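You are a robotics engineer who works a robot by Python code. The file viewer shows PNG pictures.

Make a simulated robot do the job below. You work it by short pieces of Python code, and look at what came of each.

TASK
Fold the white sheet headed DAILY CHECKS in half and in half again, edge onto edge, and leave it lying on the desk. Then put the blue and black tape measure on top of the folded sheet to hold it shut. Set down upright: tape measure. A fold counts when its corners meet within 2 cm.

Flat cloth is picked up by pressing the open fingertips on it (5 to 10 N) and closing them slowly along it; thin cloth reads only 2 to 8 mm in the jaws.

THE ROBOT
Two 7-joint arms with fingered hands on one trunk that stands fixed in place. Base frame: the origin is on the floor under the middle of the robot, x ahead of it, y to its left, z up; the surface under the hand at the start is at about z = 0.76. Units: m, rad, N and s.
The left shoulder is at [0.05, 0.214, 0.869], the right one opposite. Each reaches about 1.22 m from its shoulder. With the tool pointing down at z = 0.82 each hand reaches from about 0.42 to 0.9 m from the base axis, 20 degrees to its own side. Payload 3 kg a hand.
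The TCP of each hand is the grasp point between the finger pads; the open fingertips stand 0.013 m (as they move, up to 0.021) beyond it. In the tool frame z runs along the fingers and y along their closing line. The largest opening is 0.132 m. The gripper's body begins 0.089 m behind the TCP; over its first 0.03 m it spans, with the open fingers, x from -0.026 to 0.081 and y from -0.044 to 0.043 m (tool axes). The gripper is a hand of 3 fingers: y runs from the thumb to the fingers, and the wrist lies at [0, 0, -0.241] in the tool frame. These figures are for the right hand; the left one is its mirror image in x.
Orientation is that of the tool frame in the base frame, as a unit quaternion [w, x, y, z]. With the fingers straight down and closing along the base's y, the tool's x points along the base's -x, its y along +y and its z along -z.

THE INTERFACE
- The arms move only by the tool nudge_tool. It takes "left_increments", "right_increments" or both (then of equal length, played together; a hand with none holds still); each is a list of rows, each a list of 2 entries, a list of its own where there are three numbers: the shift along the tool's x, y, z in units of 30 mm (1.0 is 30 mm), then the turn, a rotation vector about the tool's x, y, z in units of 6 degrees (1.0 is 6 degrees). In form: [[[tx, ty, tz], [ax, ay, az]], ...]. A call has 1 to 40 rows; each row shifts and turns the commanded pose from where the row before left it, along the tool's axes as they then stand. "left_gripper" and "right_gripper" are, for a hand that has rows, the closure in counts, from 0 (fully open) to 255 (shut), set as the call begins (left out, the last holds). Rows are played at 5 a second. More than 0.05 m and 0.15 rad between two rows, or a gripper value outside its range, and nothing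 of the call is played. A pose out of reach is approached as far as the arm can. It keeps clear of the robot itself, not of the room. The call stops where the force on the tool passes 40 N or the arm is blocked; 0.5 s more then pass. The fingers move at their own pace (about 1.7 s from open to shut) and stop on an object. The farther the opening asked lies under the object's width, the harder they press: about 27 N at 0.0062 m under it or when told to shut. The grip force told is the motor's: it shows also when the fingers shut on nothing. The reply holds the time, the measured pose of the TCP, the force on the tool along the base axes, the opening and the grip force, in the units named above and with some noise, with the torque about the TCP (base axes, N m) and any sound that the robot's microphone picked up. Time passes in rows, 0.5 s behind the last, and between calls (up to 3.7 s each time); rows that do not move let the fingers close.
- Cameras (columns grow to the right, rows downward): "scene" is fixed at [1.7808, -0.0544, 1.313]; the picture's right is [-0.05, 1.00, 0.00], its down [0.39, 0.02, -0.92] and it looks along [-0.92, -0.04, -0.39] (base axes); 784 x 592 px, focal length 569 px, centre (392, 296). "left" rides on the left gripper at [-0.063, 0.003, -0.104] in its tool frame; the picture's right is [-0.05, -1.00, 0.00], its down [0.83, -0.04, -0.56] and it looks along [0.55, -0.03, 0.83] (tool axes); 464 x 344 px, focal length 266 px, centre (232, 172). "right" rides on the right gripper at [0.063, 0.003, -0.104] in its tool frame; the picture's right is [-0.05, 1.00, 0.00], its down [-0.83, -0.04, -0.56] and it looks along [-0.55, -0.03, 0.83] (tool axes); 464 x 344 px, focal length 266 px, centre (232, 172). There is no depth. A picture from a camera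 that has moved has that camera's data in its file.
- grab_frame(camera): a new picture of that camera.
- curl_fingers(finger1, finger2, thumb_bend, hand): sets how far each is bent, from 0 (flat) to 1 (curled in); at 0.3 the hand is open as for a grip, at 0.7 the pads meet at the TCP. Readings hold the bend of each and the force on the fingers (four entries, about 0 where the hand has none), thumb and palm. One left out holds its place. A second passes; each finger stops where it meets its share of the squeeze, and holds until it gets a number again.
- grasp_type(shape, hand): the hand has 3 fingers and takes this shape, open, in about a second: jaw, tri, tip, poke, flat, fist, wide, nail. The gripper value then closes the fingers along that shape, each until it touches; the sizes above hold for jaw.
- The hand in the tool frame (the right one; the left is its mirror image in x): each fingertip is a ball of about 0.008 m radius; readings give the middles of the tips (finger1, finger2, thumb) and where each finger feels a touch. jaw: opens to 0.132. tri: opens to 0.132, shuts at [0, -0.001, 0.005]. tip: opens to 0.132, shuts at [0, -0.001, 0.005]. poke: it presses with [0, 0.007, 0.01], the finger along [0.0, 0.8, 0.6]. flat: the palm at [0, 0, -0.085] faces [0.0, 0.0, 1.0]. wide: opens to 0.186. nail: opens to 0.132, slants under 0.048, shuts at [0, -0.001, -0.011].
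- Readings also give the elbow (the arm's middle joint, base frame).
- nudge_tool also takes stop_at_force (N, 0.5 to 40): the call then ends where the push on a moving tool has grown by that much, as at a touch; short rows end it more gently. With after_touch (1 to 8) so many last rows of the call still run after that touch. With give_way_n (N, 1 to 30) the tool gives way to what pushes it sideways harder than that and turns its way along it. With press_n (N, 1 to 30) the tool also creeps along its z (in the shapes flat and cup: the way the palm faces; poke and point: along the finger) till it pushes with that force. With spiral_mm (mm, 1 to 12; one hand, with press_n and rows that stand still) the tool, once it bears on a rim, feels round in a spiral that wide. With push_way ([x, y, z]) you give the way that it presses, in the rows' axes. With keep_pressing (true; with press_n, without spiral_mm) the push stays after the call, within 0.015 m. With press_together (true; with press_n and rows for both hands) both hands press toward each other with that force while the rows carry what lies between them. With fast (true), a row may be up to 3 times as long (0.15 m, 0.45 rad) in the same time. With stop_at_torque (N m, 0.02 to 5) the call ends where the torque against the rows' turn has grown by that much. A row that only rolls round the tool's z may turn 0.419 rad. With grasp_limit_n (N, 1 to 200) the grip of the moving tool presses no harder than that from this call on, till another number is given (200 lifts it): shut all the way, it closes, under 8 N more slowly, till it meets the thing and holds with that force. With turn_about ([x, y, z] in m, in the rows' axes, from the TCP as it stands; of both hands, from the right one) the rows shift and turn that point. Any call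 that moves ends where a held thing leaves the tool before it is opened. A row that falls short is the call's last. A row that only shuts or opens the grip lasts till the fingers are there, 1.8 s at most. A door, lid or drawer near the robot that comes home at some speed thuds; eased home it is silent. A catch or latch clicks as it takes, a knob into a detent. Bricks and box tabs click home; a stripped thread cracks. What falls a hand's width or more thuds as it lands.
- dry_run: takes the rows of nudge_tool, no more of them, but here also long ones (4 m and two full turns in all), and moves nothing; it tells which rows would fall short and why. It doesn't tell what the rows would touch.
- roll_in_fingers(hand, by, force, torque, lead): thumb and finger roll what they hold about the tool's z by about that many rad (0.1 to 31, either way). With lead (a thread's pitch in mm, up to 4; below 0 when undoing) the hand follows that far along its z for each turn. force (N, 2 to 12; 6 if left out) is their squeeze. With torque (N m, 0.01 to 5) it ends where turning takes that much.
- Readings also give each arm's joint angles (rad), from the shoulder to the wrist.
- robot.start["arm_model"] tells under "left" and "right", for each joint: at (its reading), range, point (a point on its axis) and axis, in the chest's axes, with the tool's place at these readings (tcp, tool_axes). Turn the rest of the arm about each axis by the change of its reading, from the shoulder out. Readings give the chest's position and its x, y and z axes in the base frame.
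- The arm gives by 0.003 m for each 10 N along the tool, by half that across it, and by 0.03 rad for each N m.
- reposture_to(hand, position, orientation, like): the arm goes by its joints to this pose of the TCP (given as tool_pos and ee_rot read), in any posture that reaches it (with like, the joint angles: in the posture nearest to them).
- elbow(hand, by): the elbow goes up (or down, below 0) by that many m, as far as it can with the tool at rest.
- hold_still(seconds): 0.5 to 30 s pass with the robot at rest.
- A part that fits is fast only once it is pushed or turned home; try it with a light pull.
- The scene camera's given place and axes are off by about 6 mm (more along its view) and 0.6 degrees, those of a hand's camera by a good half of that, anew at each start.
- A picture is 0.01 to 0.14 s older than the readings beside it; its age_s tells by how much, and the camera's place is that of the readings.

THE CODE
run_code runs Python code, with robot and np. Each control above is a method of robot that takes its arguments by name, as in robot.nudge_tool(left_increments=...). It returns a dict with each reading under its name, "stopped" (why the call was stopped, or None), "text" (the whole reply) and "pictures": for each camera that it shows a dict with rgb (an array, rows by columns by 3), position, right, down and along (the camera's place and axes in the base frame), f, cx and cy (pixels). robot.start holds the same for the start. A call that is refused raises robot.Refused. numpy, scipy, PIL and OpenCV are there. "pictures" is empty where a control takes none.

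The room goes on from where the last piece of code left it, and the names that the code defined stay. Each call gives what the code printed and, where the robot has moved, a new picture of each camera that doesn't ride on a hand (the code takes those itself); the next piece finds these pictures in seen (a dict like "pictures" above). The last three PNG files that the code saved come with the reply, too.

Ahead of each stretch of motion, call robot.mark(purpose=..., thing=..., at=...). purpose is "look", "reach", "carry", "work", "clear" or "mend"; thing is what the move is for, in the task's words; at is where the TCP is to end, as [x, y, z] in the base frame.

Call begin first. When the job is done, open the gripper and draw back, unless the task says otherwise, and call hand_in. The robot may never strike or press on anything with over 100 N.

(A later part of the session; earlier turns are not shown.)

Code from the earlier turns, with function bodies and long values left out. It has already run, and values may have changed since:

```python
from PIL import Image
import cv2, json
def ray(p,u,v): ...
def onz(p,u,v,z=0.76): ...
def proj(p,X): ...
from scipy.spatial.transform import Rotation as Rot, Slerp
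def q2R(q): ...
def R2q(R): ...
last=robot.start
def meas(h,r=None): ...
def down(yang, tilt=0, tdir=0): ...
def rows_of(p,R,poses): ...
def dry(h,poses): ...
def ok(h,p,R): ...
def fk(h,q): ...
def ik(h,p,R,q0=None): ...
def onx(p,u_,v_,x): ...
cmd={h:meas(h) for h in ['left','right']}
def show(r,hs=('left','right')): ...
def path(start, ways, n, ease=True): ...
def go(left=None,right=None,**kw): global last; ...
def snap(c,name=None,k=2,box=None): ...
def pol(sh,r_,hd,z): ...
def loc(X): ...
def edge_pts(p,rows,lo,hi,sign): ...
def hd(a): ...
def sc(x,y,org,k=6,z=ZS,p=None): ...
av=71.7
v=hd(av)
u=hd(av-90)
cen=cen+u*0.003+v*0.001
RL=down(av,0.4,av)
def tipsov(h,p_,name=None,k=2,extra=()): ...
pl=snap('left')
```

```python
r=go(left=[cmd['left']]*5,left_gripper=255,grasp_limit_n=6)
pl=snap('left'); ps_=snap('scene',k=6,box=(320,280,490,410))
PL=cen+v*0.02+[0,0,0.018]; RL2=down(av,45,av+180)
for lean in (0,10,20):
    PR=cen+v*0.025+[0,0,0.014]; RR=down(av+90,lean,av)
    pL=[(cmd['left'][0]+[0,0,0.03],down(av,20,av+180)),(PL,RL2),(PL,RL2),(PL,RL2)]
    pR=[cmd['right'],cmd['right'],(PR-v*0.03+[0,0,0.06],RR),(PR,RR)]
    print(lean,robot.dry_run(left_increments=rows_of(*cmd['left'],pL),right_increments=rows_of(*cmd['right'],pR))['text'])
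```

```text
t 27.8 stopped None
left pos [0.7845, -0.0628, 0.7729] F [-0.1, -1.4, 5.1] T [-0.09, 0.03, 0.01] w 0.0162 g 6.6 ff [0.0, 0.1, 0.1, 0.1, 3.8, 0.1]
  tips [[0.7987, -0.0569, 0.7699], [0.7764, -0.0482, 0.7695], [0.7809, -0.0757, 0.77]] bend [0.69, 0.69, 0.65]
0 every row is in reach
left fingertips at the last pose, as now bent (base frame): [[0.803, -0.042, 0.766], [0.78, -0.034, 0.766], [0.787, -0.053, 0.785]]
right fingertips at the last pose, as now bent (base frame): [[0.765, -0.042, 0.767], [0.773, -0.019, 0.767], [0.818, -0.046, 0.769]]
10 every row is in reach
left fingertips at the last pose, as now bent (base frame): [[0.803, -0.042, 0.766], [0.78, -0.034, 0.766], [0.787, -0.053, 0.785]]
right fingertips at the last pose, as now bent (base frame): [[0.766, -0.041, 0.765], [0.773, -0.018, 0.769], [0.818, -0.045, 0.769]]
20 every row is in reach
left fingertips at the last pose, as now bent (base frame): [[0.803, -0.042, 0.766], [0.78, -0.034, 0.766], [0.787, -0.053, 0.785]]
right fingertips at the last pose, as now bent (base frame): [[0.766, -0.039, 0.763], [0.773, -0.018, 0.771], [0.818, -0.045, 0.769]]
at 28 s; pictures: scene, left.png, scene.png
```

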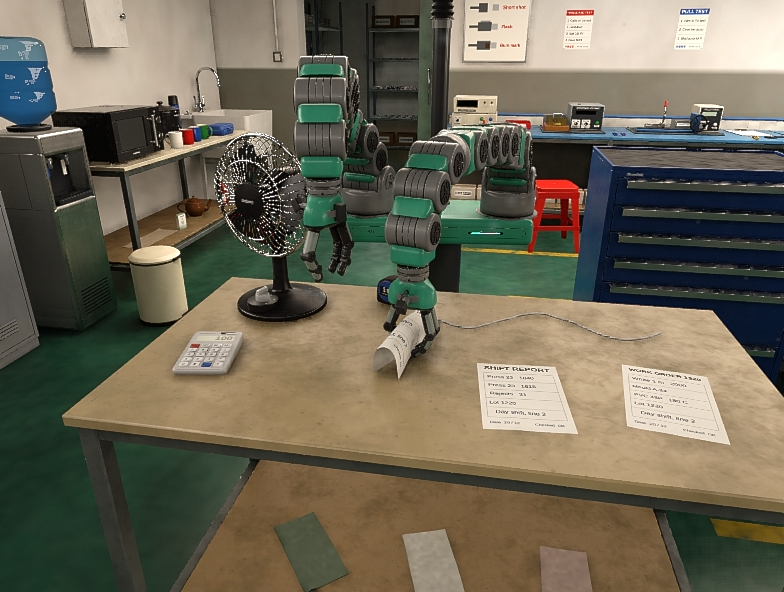

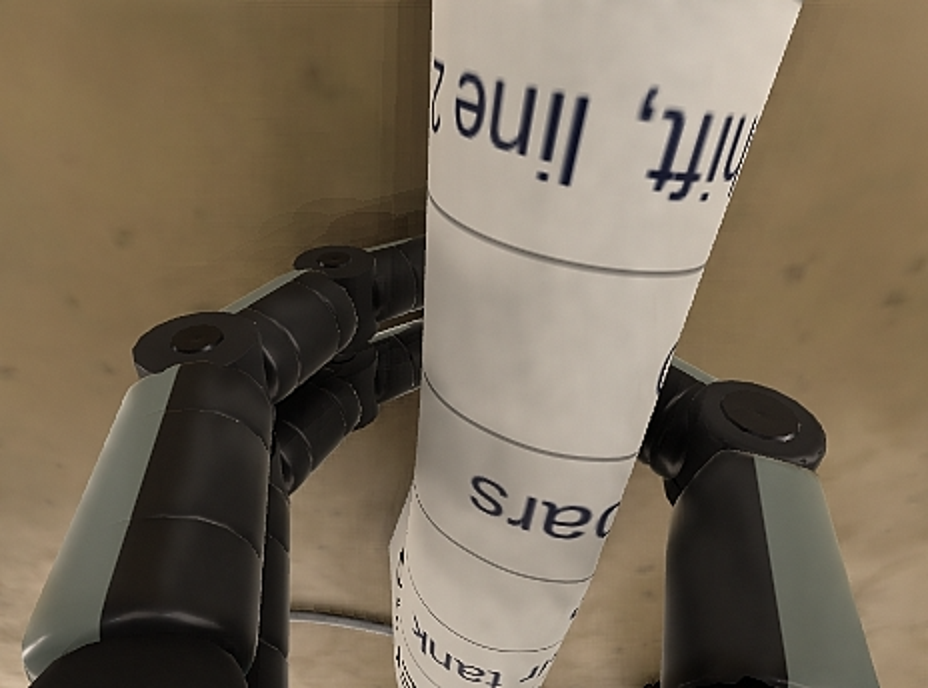

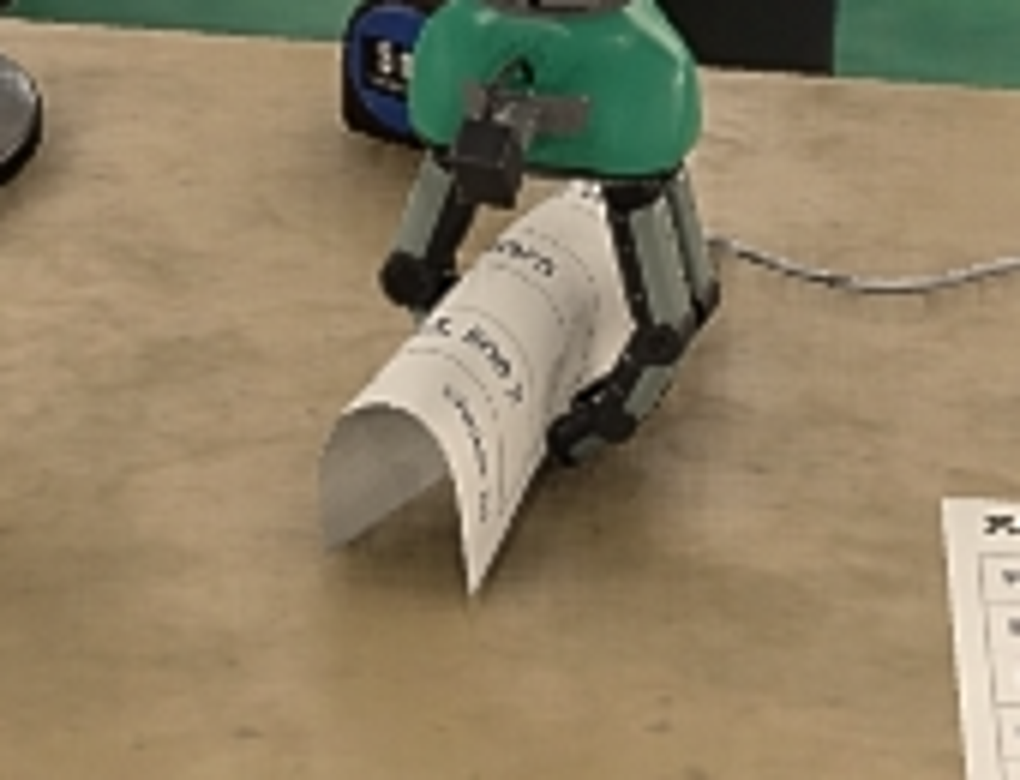

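```python
p,R=cmd['left']
r=go(left=[(p+[0,0,0.001],R)]*5,left_gripper=255,grasp_limit_n=14)
print(r['text'])
pl=snap('left'); ps_=snap('scene',k=6,box=(320,280,490,410))
```

```text
t 29.2 stopped None
left pos [0.7845, -0.0623, 0.7726] F [-0.9, 1.2, 1.7] T [-0.02, 0.0, -0.03] w 0.0037 g 13.6 ff [1.7, 0.0, 0.0, 0.0, 0.1, 0.0]
  tips [[0.7968, -0.0623, 0.7692], [0.7751, -0.0543, 0.7699], [0.7825, -0.0683, 0.771]] bend [0.72, 0.72, 0.69]
t: 29.2
left_tool_pos: [0.7845, -0.0623, 0.7726]
left_ee_rot: [0.001, 0.16, 0.987, 0.004]
left_wrist_force: [-0.9, 1.2, 1.7]
left_mean force: [0.05, 0.15, 0.52]
left_wrist_torque: [-0.02, 0.0, -0.03]
left_grip_width: 0.0037
left_grasp_force: 13.6
left_shape: jaw
left_bend: [0.72, 0.72, 0.69]
left_finger forces: [1.7, 0.0, 0.0, 0.0, 0.1, 0.0]
left_fingertips: [[-0.0117, 0.0039, 0.0034], [0.0114, 0.0046, 0.0027], [0.0, -0.0063, 0.0015]]
left_touch: [[-0.0109, 0.002, 0.013], -, -]
left_joint angles: [-0.229, 0.463, -0.091, 0.054, 0.026, 0.511, 1.658]
left_elbow: [0.5613, 0.0302, 1.1254]
right_tool_pos: [0.7764, -0.2255, 0.9277]
right_ee_rot: [0.0, -0.486, 0.874, 0.003]
right_wrist_force: [-0.9, -0.1, -0.1]
right_mean force: [0.18, -0.11, 0.06]
right_wrist_torque: [-0.01, 0.0, -0.01]
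right_grip_width: 0.0323
right_grasp_force: 0.2
right_shape: jaw
right_bend: [0.6, 0.6, 0.6]
right_finger forces: [0.1, 0.0, 0.1, 0.1, 0.1, 0.0]
right_fingertips: [[0.0124, 0.025, 0.006], [-0.0111, 0.025, 0.0059], [-0.0004, -0.0258, 0.0037]]
right_joint angles: [0.419, 0.349, -0.258, 0.089, 0.255, 0.56, -2.515]
right_elbow: [0.5285, -0.2423, 1.2493]
left joints allow a turn about the tool's z of: [4.712, -1.396]
chest position: [-0.0005, 0.0003, 0.9541]
chest axes: [[1.0, 0.0, 0.0], [0.0, 1.0, 0.0], [0.0, 0.0, 1.0]]
at 29 s; pictures: scene, left.png, scene.png
```

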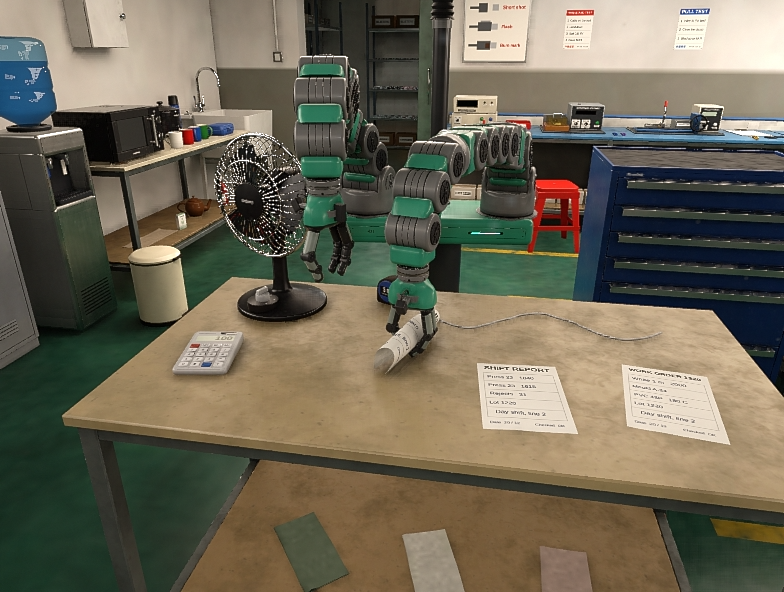

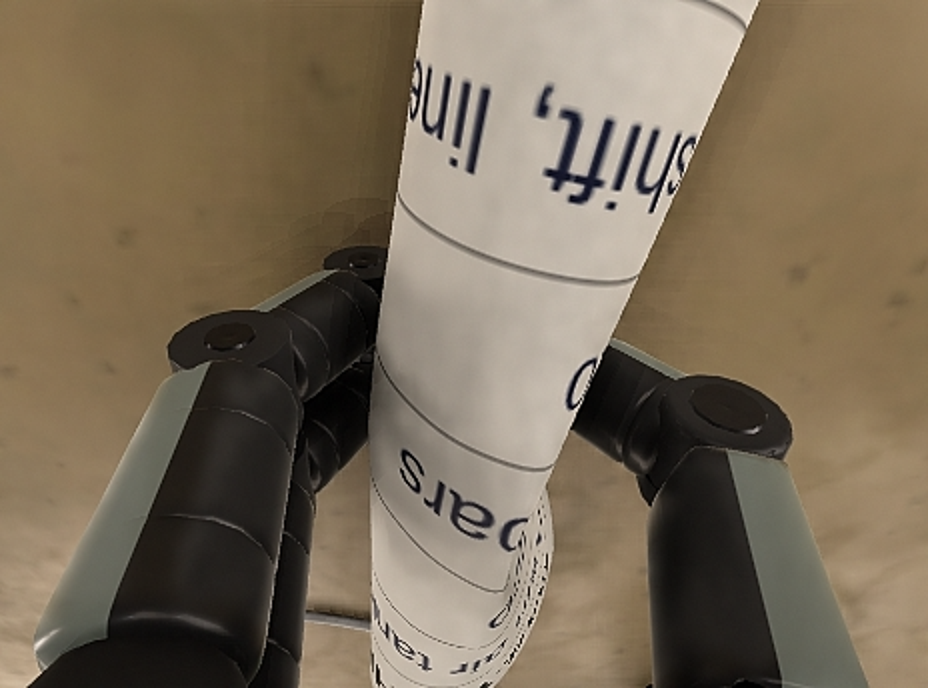

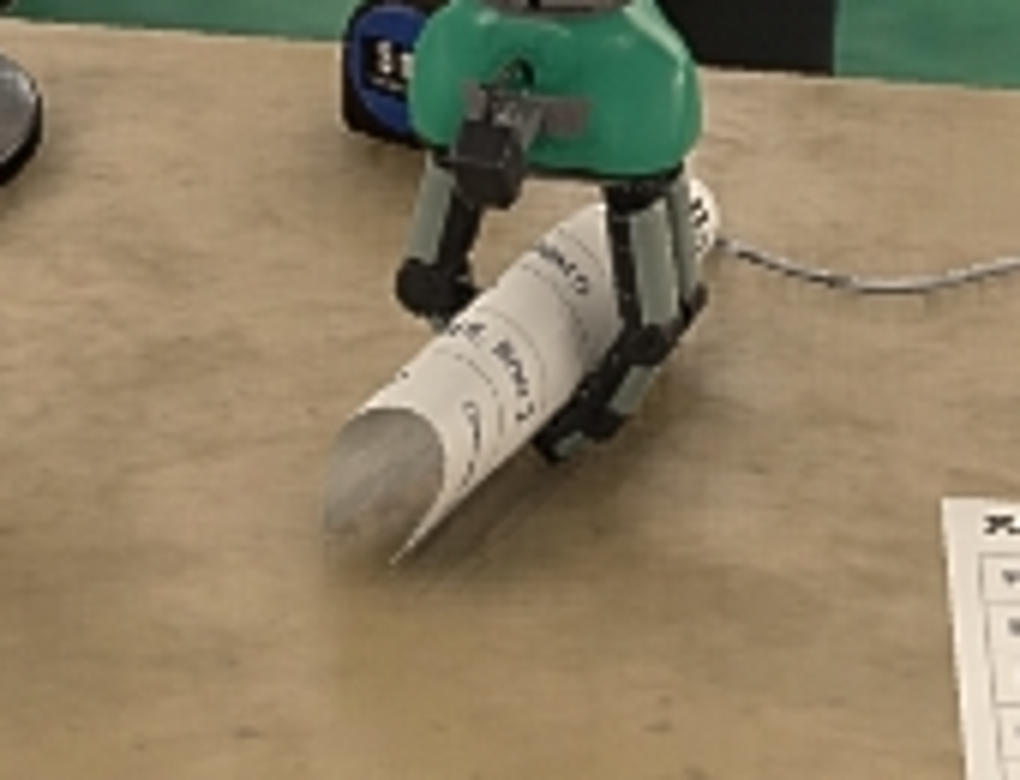

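```python
def avg(c,n=6):
    ps=[robot.grab_frame(camera=c)['pictures'][c] for i in range(n)]
    p=dict(ps[-1]); p['rgb']=np.mean([q['rgb'] for q in ps],0).astype(np.uint8); return p
def crop(p,box,k,name,gam=1.0):
    a=p['rgb'][box[1]:box[3],box[0]:box[2]]; a=(255*(a/255.)**gam).astype(np.uint8)
    Image.fromarray(a).resize((a.shape[1]*k,a.shape[0]*k),Image.LANCZOS).save(name+'.png')
ps_=avg('scene'); crop(ps_,(365,295,455,385),12,'scene',0.7)
pr=avg('right'); crop(pr,(190,110,440,300),5,'right',0.7)
```

```text
at 29 s; pictures: scene.png, right.png
```

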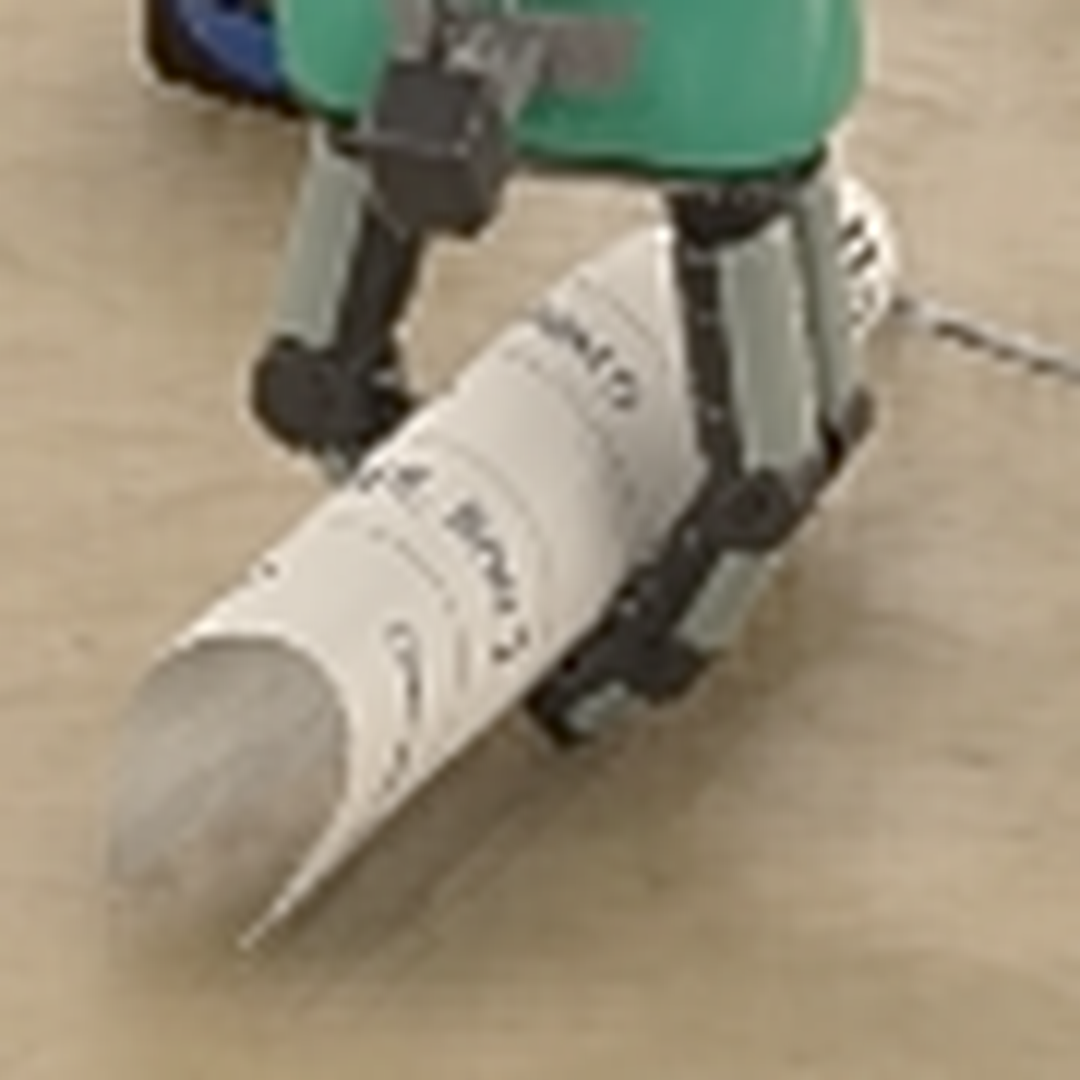

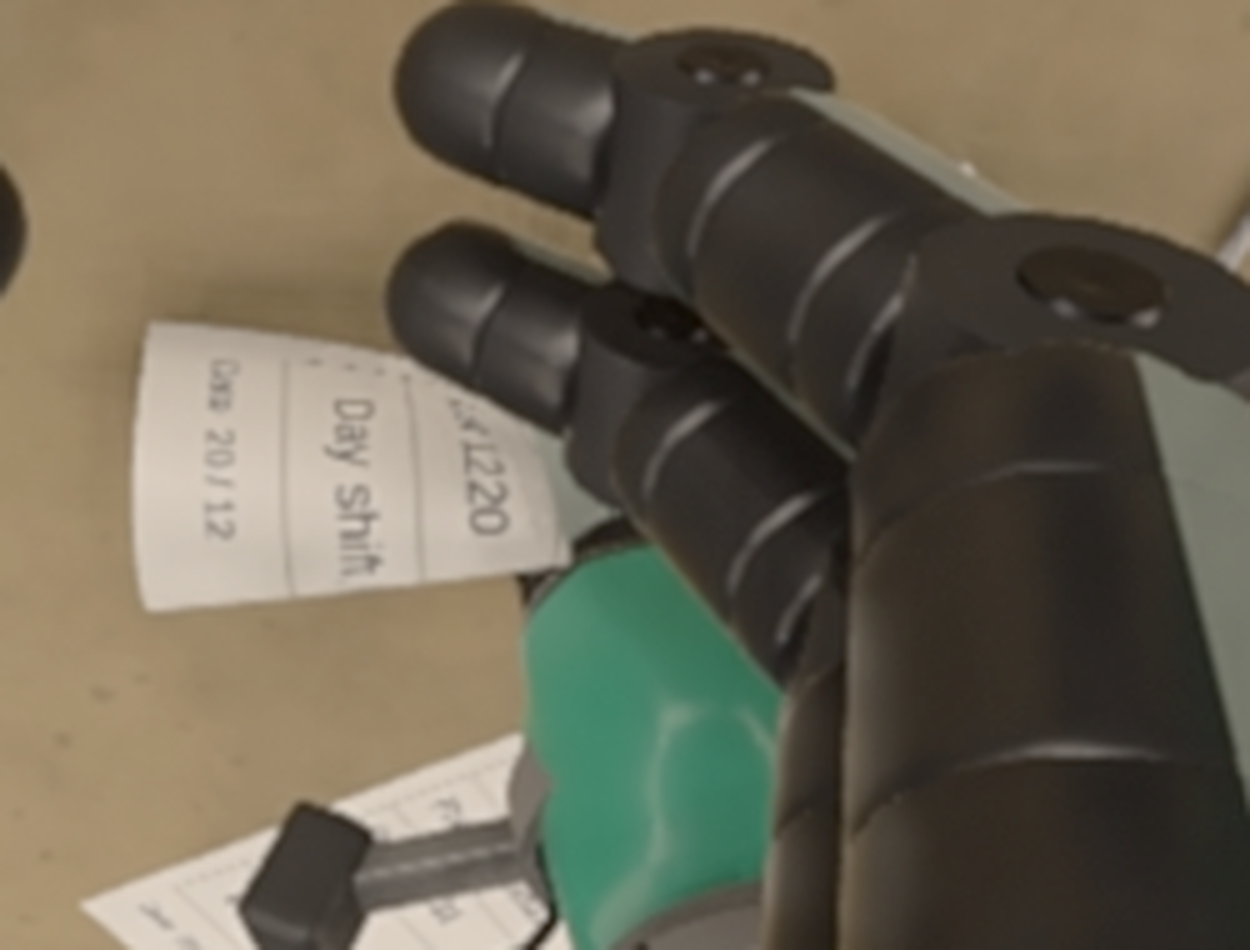

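```python
PL=cen+v*0.02+[0,0,0.032]; RL2=down(av,60,av+180)
pL=path(cmd['left'],[(cmd['left'][0]+v*0.003+[0,0,0.016],down(av,12,av+180)),(PL,RL2)],15)
PR=cen-v*0.035+[0,0,0.095]; RR=down(av+90,10,av)
pR=[cmd['right']]*5+path(cmd['right'],[(np.array([0.775,-0.16,0.91]),down(155,5,av)),(PR,RR)],12)
pL=pL+[pL[-1]]*2
t=robot.dry_run(left_increments=rows_of(*cmd['left'],pL),right_increments=rows_of(*cmd['right'],pR))['text']; print(t)
if 'short' not in t:
    robot.mark(purpose='work',thing='white sheet headed DAILY CHECKS',at=PL.tolist())
    r=go(left=pL,right=pR,right_gripper=10)
    pl=snap('left'); pr=snap('right'); ps_=avg('scene'); crop(ps_,(355,280,485,400),8,'scene',0.8)
```

```text
every row is in reach
left fingertips at the last pose, as now bent (base frame): [[0.801, -0.048, 0.785], [0.779, -0.039, 0.785], [0.789, -0.047, 0.796]]
right fingertips at the last pose, as now bent (base frame): [[0.747, -0.098, 0.846], [0.755, -0.075, 0.85], [0.799, -0.102, 0.85]]
t 33.0 stopped None
left pos [0.7872, -0.0456, 0.7895] F [0.3, 0.1, -0.6] T [-0.03, 0.03, -0.03] w 0.0024 g 13.7 ff [0.0, 0.0, 0.1, 0.0, 0.0, 0.1]
  tips [[0.7982, -0.0495, 0.7844], [0.7756, -0.0422, 0.7841], [0.7847, -0.0513, 0.7942]] bend [0.72, 0.72, 0.69]
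right pos [0.7742, -0.0951, 0.8541] F [0.2, -0.2, 0.1] T [-0.01, -0.01, 0.02] w 0.1283 g 0.1 ff [0.0, 0.1, 0.0, 0.0, 0.0, 0.1]
  tips [[0.7039, -0.0825, 0.8468], [0.7094, -0.0605, 0.8509], [0.8433, -0.117, 0.8499]] bend [0.32, 0.31, 0.31]
at 33 s; pictures: scene, left.png, right.png, scene.png
```

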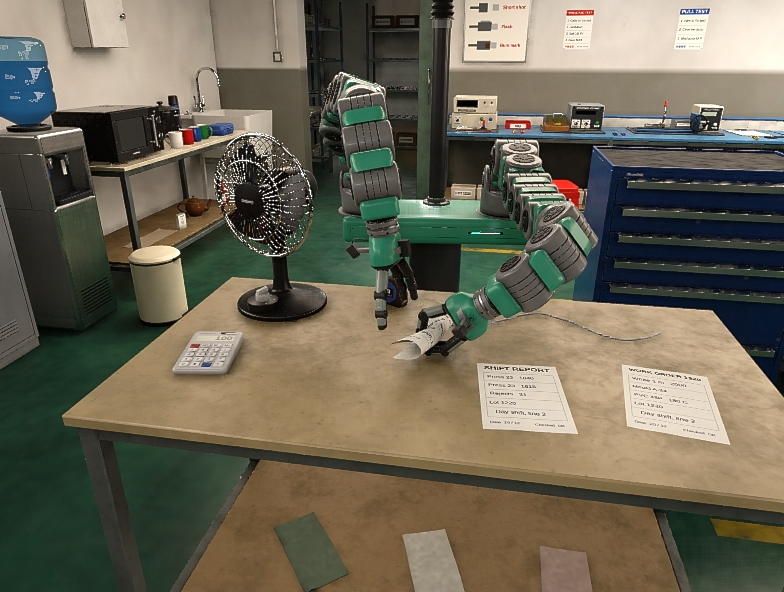

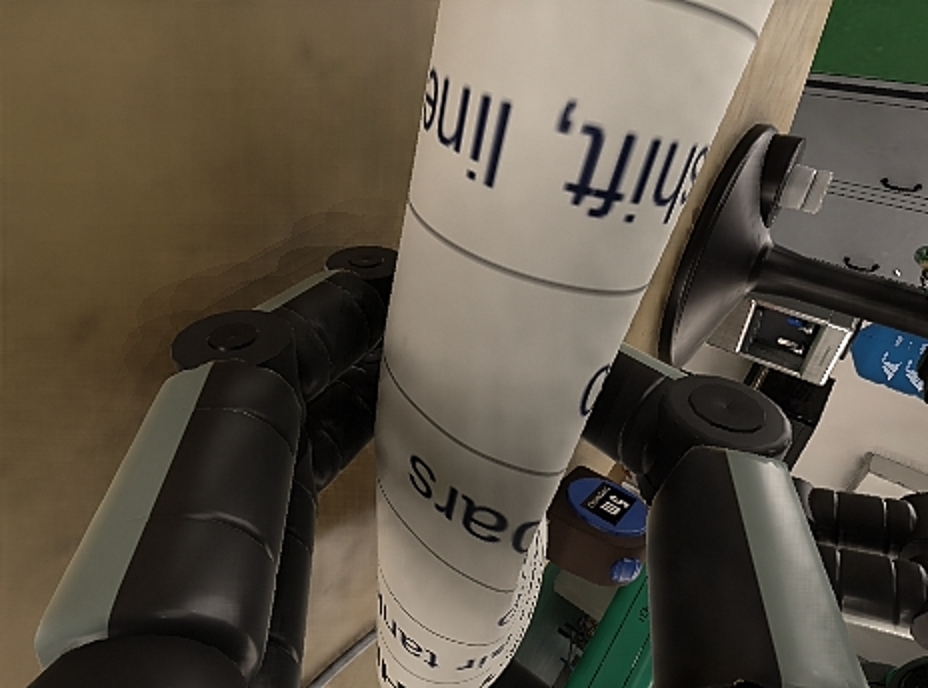

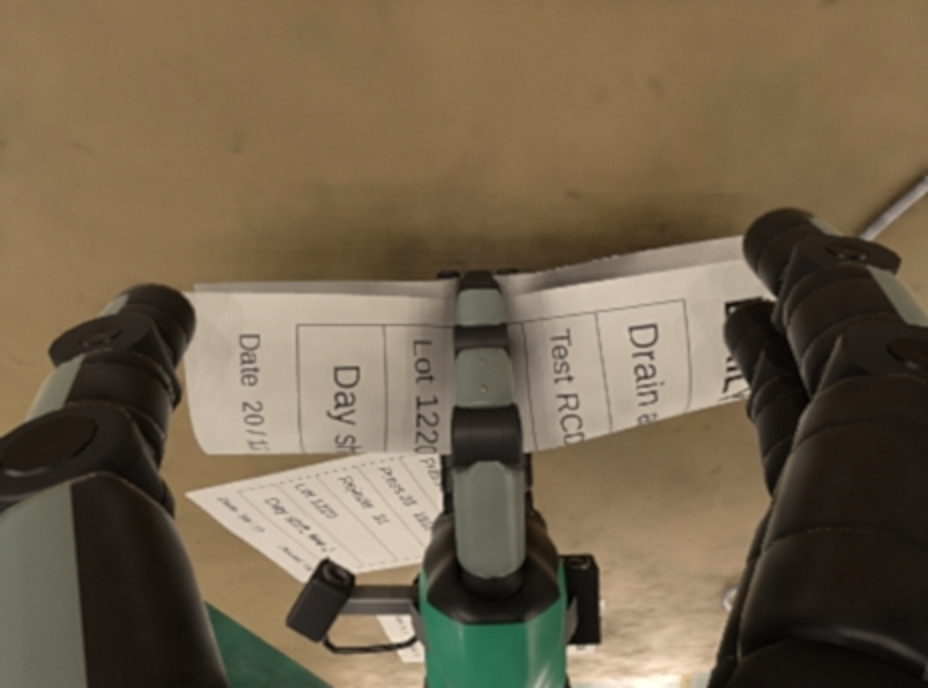

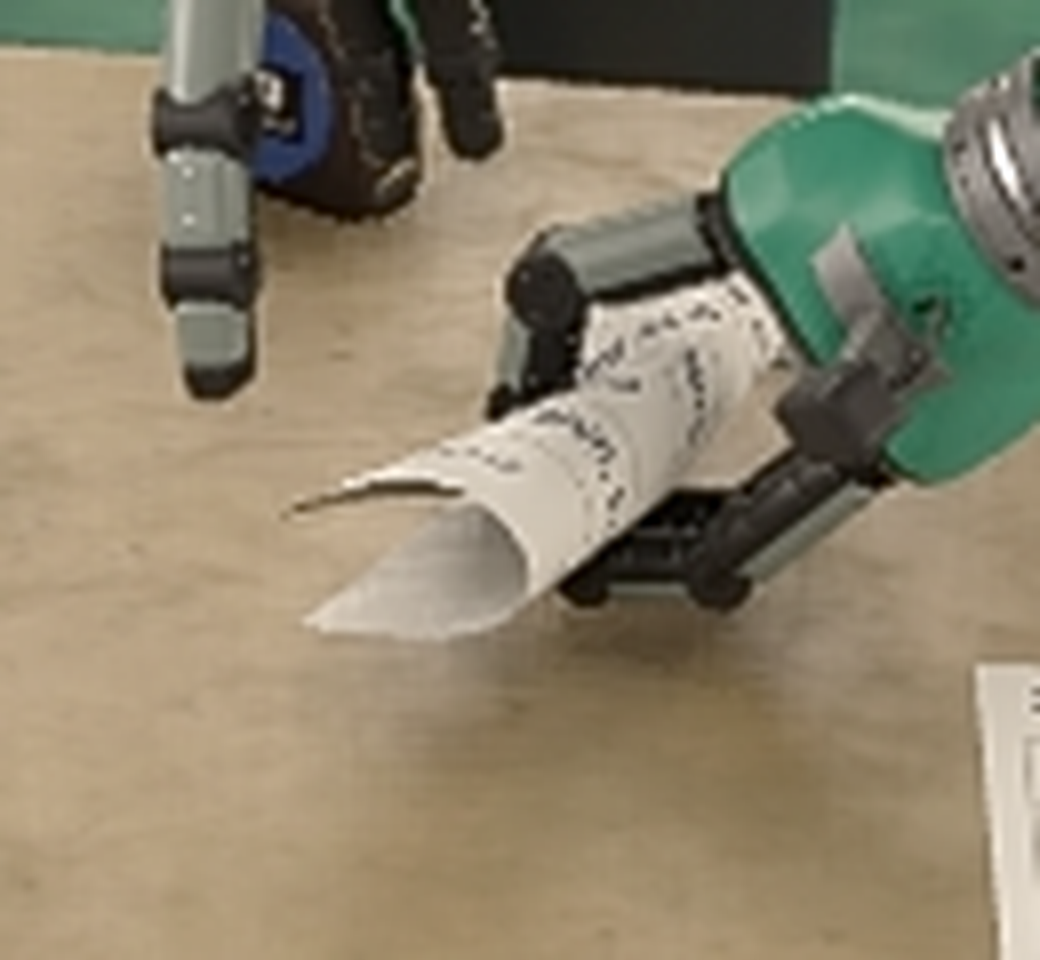

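```python
def tri(*obs):
    A=np.zeros((3,3)); b=np.zeros(3)
    for p,x,y in obs:
        d=ray(p,x,y); M=np.eye(3)-np.outer(d,d); A+=M; b+=M@np.array(p['position'])
    X=np.linalg.solve(A,b); return X,[np.round(proj(p,X)-[x,y],1) for p,x,y in obs]
def loc3(X): d=np.array(X)-cen; return np.round(np.array([d@u,d@v,d[2]])*1000,1)
pr=avg('right'); crop(pr,(70,95,410,245),4,'right',0.8)
for n,a,b in [('top corner',(280,518),(183,293)),('low corner',(303,625),(192,283))]:
    X,e=tri((ps_,355+a[0]/8,280+a[1]/8),(pr,b[0]/2,b[1]/2)); print(n,loc3(X),e)
p,R=meas('left'); print([loc3(p+R@np.array(t)) for t in last['left_fingertips']])
for z in (0.775,0.785,0.795):
    print(z,[loc3(onz(pr,x/2,y/2,z)) for x,y in [(740,237),(740,254),(620,256),(620,274),(500,275),(450,292),(300,282),(300,294)]])
print(loc3(pr['position']))
```

```text
top corner [ 84.2 -17.6  59.6] [array([-1. ,  0.3]), array([2.3, 2.6])]
low corner [93.8 -7.3 39. ] [array([-0.6,  0.2]), array([1.1, 1.2])]
[array([ 8.8, 15.8, 24.4]), array([-15. ,  15.6,  24.1]), array([-3.5,  9.8, 34.2])]
0.775 [array([-103.1,    0.1,   15. ]), array([-105.4,    7.9,   15. ]), array([-59.1,   6. ,  15. ]), array([-60.4,  14.7,  15. ]), array([-12.7,  12.3,  15. ]), array([ 7.7, 19.6, 15. ]), array([67. , 10.9, 15. ]), array([68.6, 16.9, 15. ])]
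0.785 [array([-97.2,  -6.5,  25. ]), array([-99.4,   0.8,  25. ]), array([-55.8,  -1. ,  25. ]), array([-57. ,   7.1,  25. ]), array([-12.1,   4.9,  25. ]), array([ 7.1, 11.8, 25. ]), array([63. ,  3.6, 25. ]), array([64.5,  9.2, 25. ])]
0.795 [array([-91.4, -13.2,  35. ]), array([-93.5,  -6.3,  35. ]), array([-52.5,  -8. ,  35. ]), array([-53.7,  -0.4,  35. ]), array([-11.6,  -2.5,  35. ]), array([ 6.5,  4. , 35. ]), array([58.9, -3.7, 35. ]), array([60.3,  1.6, 35. ])]
[  -2.8 -114.   186.5]
at 33 s; pictures: right.png
```

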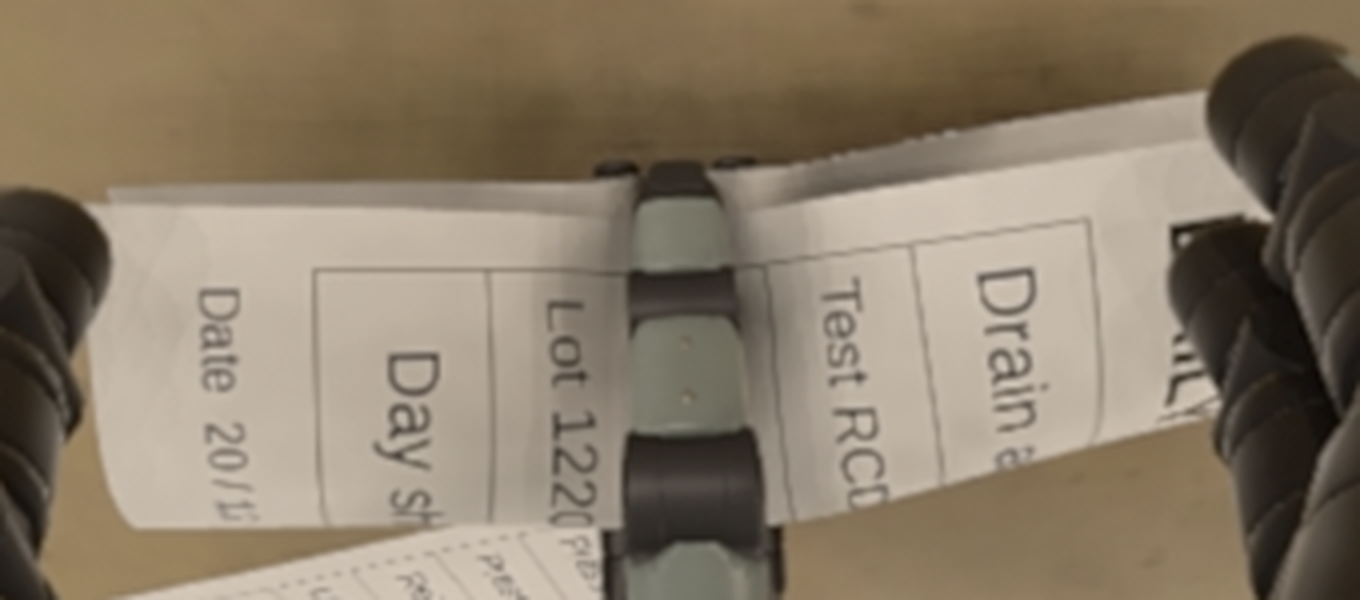

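```python
def W(a,b,z): return cen+u*a/1000+v*b/1000+np.array([0,0,z/1000])
def pose2(ta,tb,A,B,lean,ldir):
    # tool pose putting tool points ta->A, tb->B with the tool z leaned toward heading ldir
    ta,tb,A,B=map(np.array,(ta,tb,A,B)); e=(A-B)/np.linalg.norm(A-B); f=(ta-tb)/np.linalg.norm(ta-tb)
    zw=np.array([0,0,-1.])*np.cos(np.radians(lean))+hd(ldir)*np.sin(np.radians(lean))
    R=Rot.align_vectors([e,zw],[f,[0,0,1]],weights=[1e4,1])[0].as_matrix()
    return (A+B)/2-R@(ta+tb)/2,R
def tipsloc(h):
    p,R=meas(h); return [loc3(p+R@np.array(t)).tolist() for t in last[h+'_fingertips']]
cmd={h:meas(h) for h in ['left','right']}
f1,f2,th=[np.array(t) for t in last['right_fingertips']]; print(f1,f2,th)
PL=W(-3,14,19); RL2=down(av,49,av+180)
A=pose2(f1,th,W(-75,2,64),W(69,2,64),22,av)
pL=path(cmd['left'],[(PL,RL2)],8); pR=path(cmd['right'],[A],8)
B=pose2(f1,th,W(-75,17,10),W(69,17,10),22,av)
t=robot.dry_run(left_increments=rows_of(*cmd['left'],pL+[pL[-1]]),right_increments=rows_of(*cmd['right'],pR+[B]))['text']; print(t)
q,c=ik('right',*B); print(fk('right',q)[2])
if 'short' not in t:
    robot.mark(purpose='reach',thing='white sheet headed DAILY CHECKS',at=A[0].tolist())
    r=go(left=pL,right=pR); print(tipsloc('left'),tipsloc('right'),r['right_elbow'])
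    pr=snap('right'); ps_=avg('scene'); crop(ps_,(355,280,485,400),8,'scene',0.8)
```

```text
[0.0113 0.0707 0.0057] [-0.0117  0.0724  0.0054] [-0.0003 -0.0725  0.0041]
every row is in reach
left fingertips at the last pose, as now bent (base frame): [[0.796, -0.052, 0.773], [0.774, -0.045, 0.773], [0.783, -0.054, 0.782]]
right fingertips at the last pose, as now bent (base frame): [[0.719, -0.022, 0.771], [0.726, -0.002, 0.78], [0.856, -0.067, 0.77]]
[[ 0.05   -0.2137  0.8691]
 [ 0.1244 -0.2094  1.0834]
 [ 0.2689 -0.1985  1.1277]
 [ 0.5664 -0.181   1.1674]
 [ 0.6385 -0.1768  1.1445]
 [ 0.7622 -0.1281  1.0004]
 [ 0.7686 -0.1066  0.9448]]
t 35.1 stopped None
left pos [0.7849, -0.0473, 0.7786] F [-0.5, -0.5, 2.6] T [0.01, -0.02, -0.01] w 0.0024 g 13.7 ff [1.2, 0.4, 0.1, 0.0, 0.1, 0.0]
  tips [[0.796, -0.051, 0.7733], [0.7733, -0.0437, 0.7733], [0.7824, -0.0532, 0.7831]] bend [0.72, 0.72, 0.69]
right pos [0.7828, -0.0544, 0.8315] F [0.4, 0.2, 0.7] T [-0.03, 0.0, -0.03] w 0.1283 g 0.2 ff [0.0, 0.0, 0.0, 0.1, 0.1, 0.0]
  tips [[0.7139, -0.0352, 0.8249], [0.7207, -0.0151, 0.8339], [0.8504, -0.08, 0.8248]] bend [0.32, 0.31, 0.31]
[[7.1, 13.7, 13.3], [-16.7, 13.5, 13.3], [-5.1, 7.3, 23.1]] [[-75.7, 2.9, 64.9], [-75.6, 24.1, 73.9], [67.9, 3.2, 64.8]] [0.5289, -0.1985, 1.2045]
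at 35 s; pictures: scene, right.png, scene.png
```

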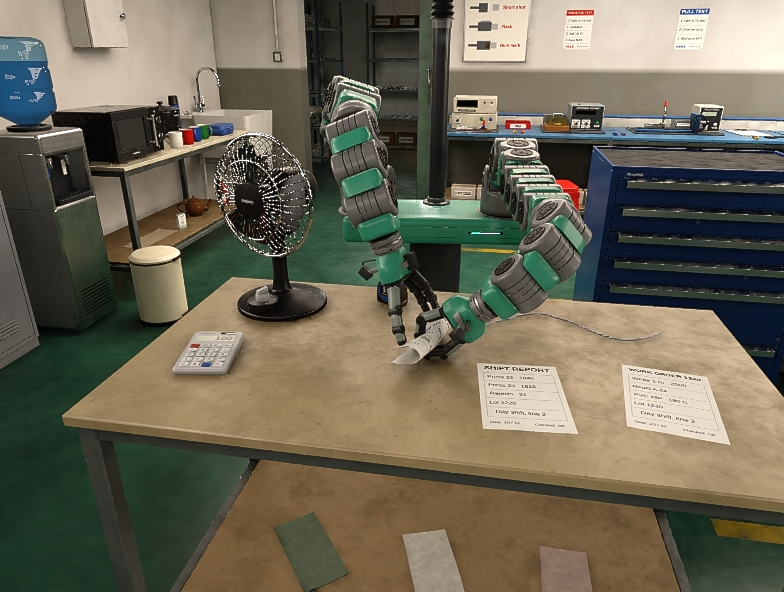

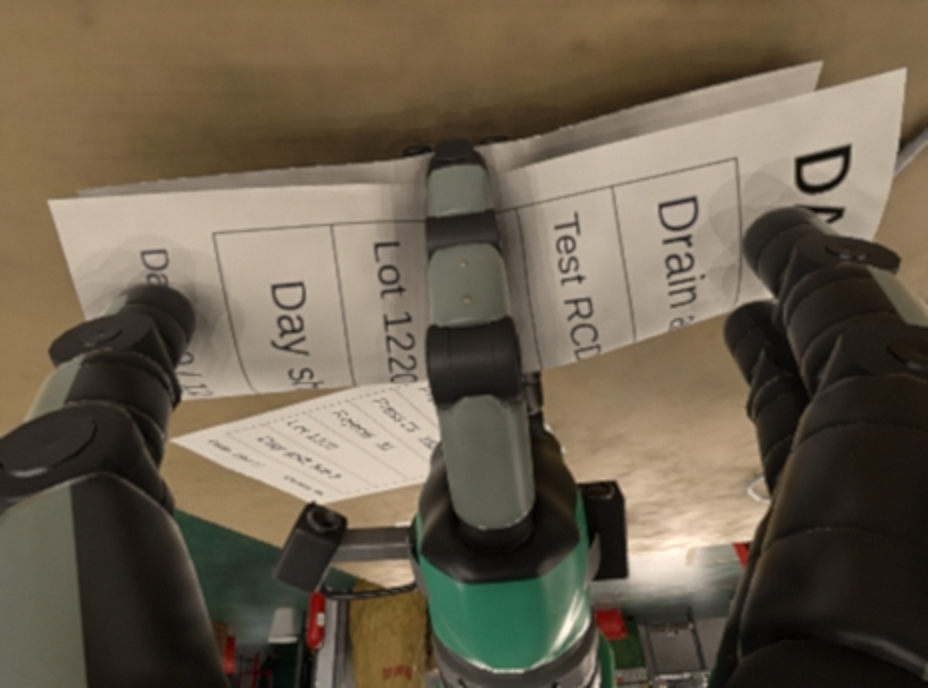

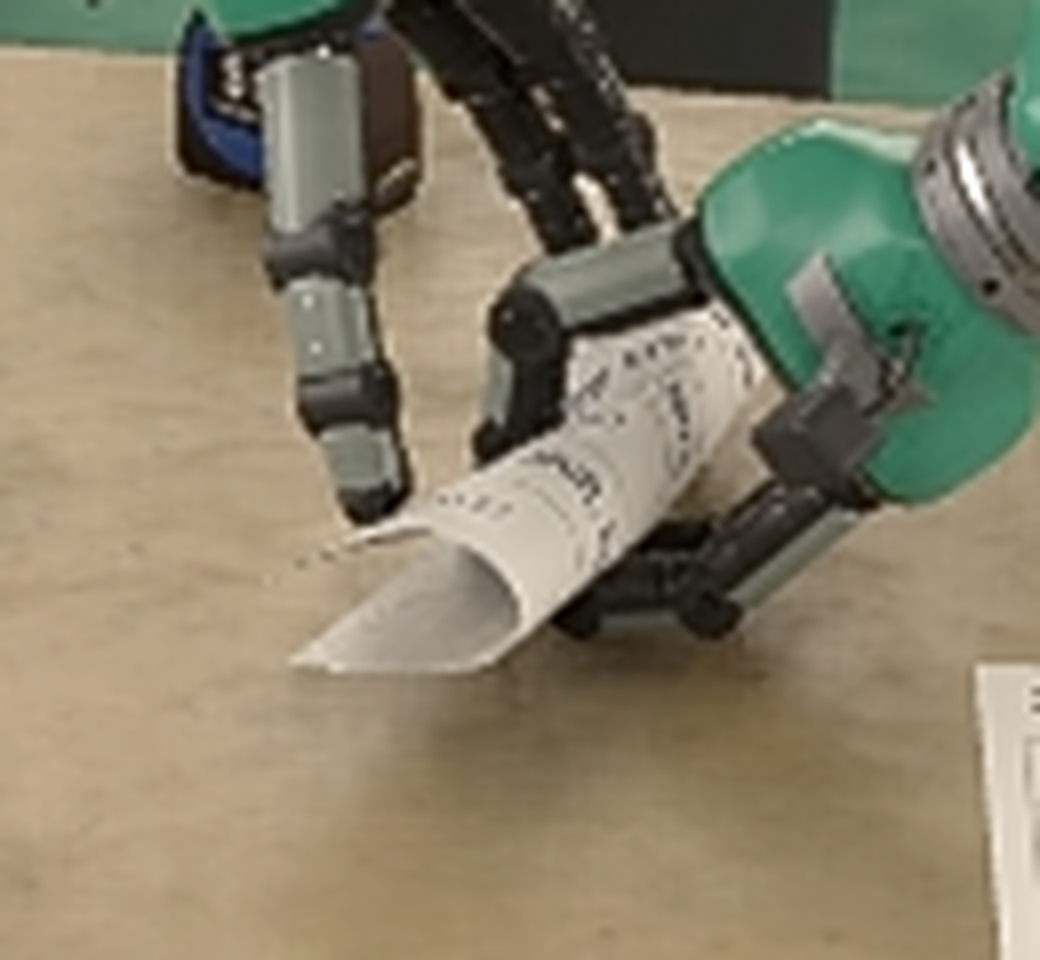

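```python
for n,a,b in [('top corner',(268,578),(48,200)),('low corner',(290,662),(78,192))]:
    X,e=tri((ps_,355+a[0]/8,280+a[1]/8),(pr,b[0]/2,b[1]/2)); print(n,loc3(X),e)
def PRz(b,z,lean=22): return pose2(f1,th,W(-75,b,z),W(69,b,z),lean,av)
robot.mark(purpose='work',thing='white sheet headed DAILY CHECKS',at=PRz(16,9)[0].tolist())
r=go(right=path(cmd['right'],[PRz(-2,56),PRz(0,42),PRz(6,27)],8)); print(tipsloc('right'))
pr=snap('right'); ps_=avg('scene'); crop(ps_,(355,280,485,400),8,'scene',0.8); pl=snap('left')
```

```text
top corner [ 85.5 -19.8  44.5] [array([-0.9,  0.2]), array([3.7, 2.7])]
low corner [ 92.4 -10.6  28.2] [array([-0.3,  0. ]), array([1.1, 0.8])]
t 36.9 stopped None
right pos [0.7861, -0.0517, 0.7939] F [-0.9, -0.1, -0.8] T [-0.03, -0.01, 0.01] w 0.1283 g 0.0 ff [0.1, 0.0, 0.0, 0.0, 0.0, 0.0]
  tips [[0.7172, -0.0325, 0.7875], [0.724, -0.0124, 0.7965], [0.8537, -0.0774, 0.787]] bend [0.32, 0.31, 0.31]
[[-73.5, 6.6, 27.5], [-73.3, 27.8, 36.5], [70.2, 6.7, 27.0]]
at 37 s; pictures: scene, right.png, scene.png, left.png
```

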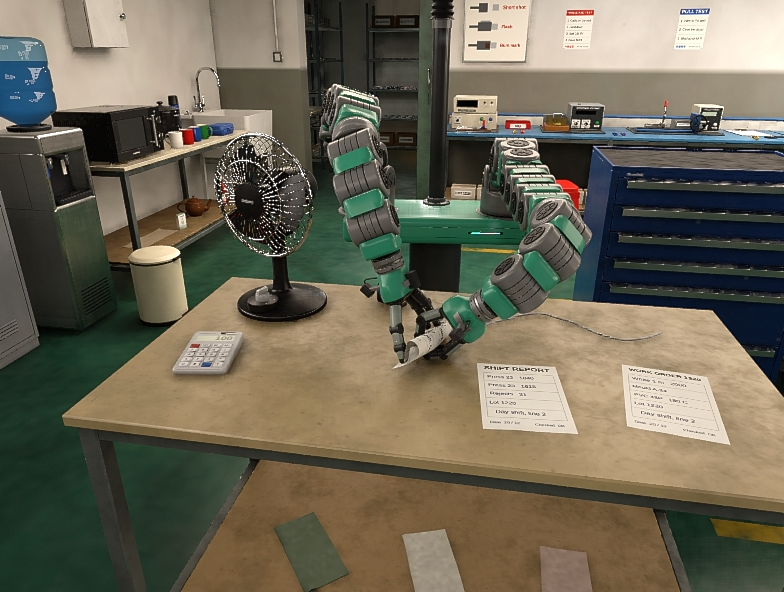

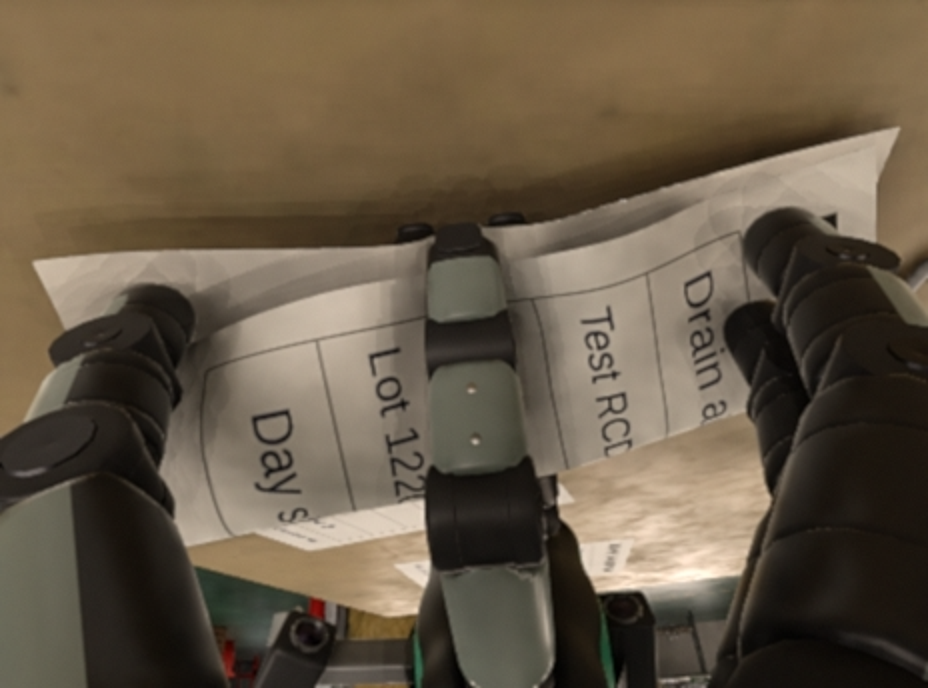

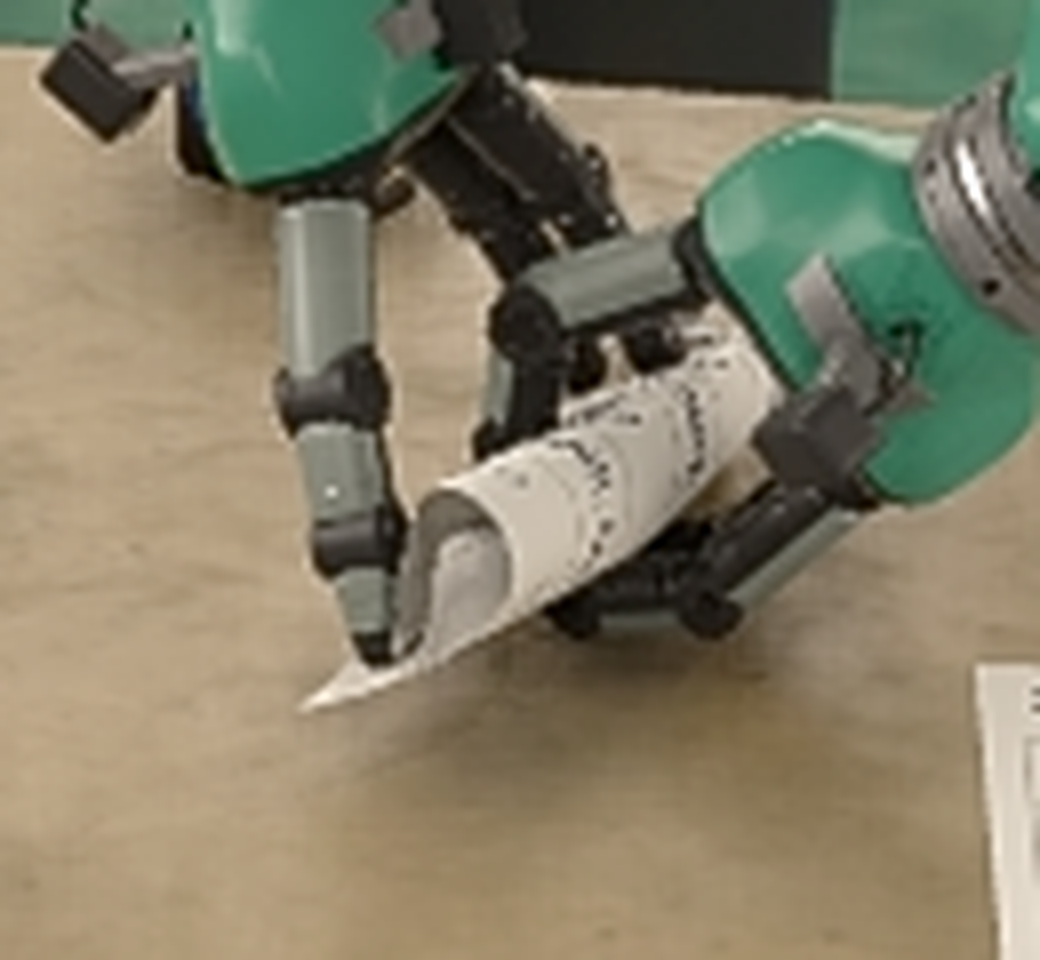

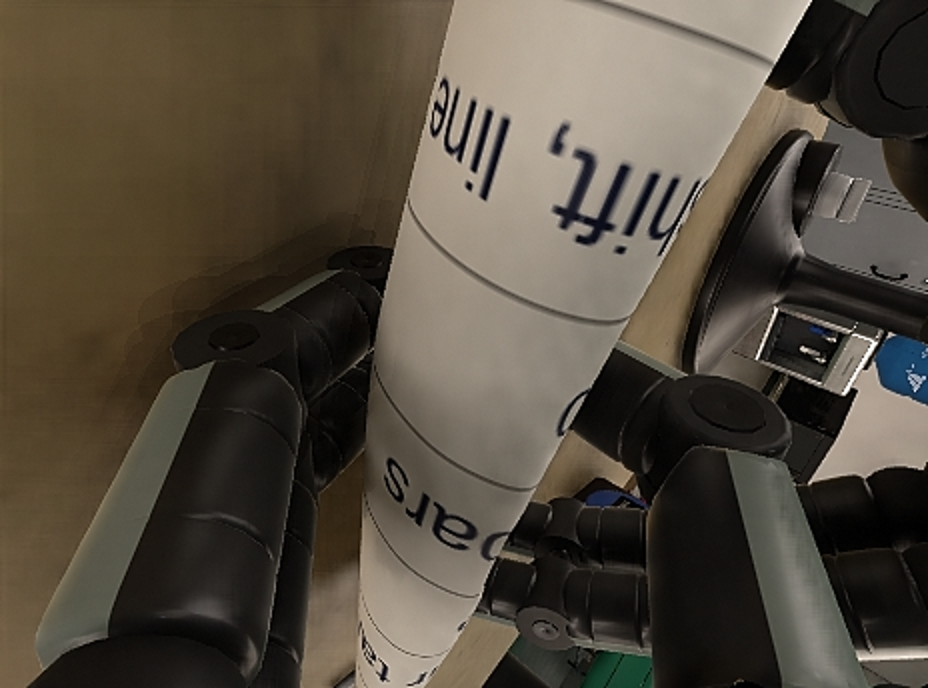

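```python
X,e=tri((ps_,355+300/8,280+712/8),(pr,33/2,262/2)); print('low footer corner',loc3(X),e)
for z in (0.772,0.778,0.784):
    print(z,[loc3(onz(pr,x/2,y/2,z)) for x,y in [(160,253),(195,343),(400,243),(425,283),(520,228),(510,256),(760,165),(760,185),(899,127),(877,150)]])
pr=avg('right'); crop(pr,(0,50,464,290),3,'right',0.7); crop(ps_,(380,330,440,380),16,'scene',0.8)
```

```text
low footer corner [92.3 -8.5 15.2] [array([-0.5,  0.1]), array([2. , 1.4])]
0.772 [array([66. , -4.1, 12. ]), array([77.5, 32.1, 12. ]), array([ 9.2,  2.9, 12. ]), array([ 5.9, 18.5, 12. ]), array([-20.1,   3.1,  12. ]), array([-17.2,  12.3,  12. ]), array([-73.3,  -6.2,  12. ]), array([-75.2,  -0.4,  12. ]), array([-100. ,  -11.4,   12. ]), array([-98.2,  -6. ,  12. ])]
0.778 [array([61.1, -9.5, 18. ]), array([71.8, 24.5, 18. ]), array([ 7.9, -3. , 18. ]), array([ 4.8, 11.7, 18. ]), array([-19.5,  -2.7,  18. ]), array([-16.9,   5.9,  18. ]), array([-69.3, -11.5,  18. ]), array([-71.2,  -6. ,  18. ]), array([-94.3, -16.3,  18. ]), array([-92.7, -11.3,  18. ])]
0.784 [array([ 56.2, -14.9,  24. ]), array([66.2, 16.8, 24. ]), array([ 6.6, -8.8, 24. ]), array([ 3.7,  4.9, 24. ]), array([-18.9,  -8.5,  24. ]), array([-16.5,  -0.5,  24. ]), array([-65.4, -16.7,  24. ]), array([-67.1, -11.6,  24. ]), array([-88.6, -21.2,  24. ]), array([-87.1, -16.5,  24. ])]
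at 37 s; pictures: right.png, scene.png
```

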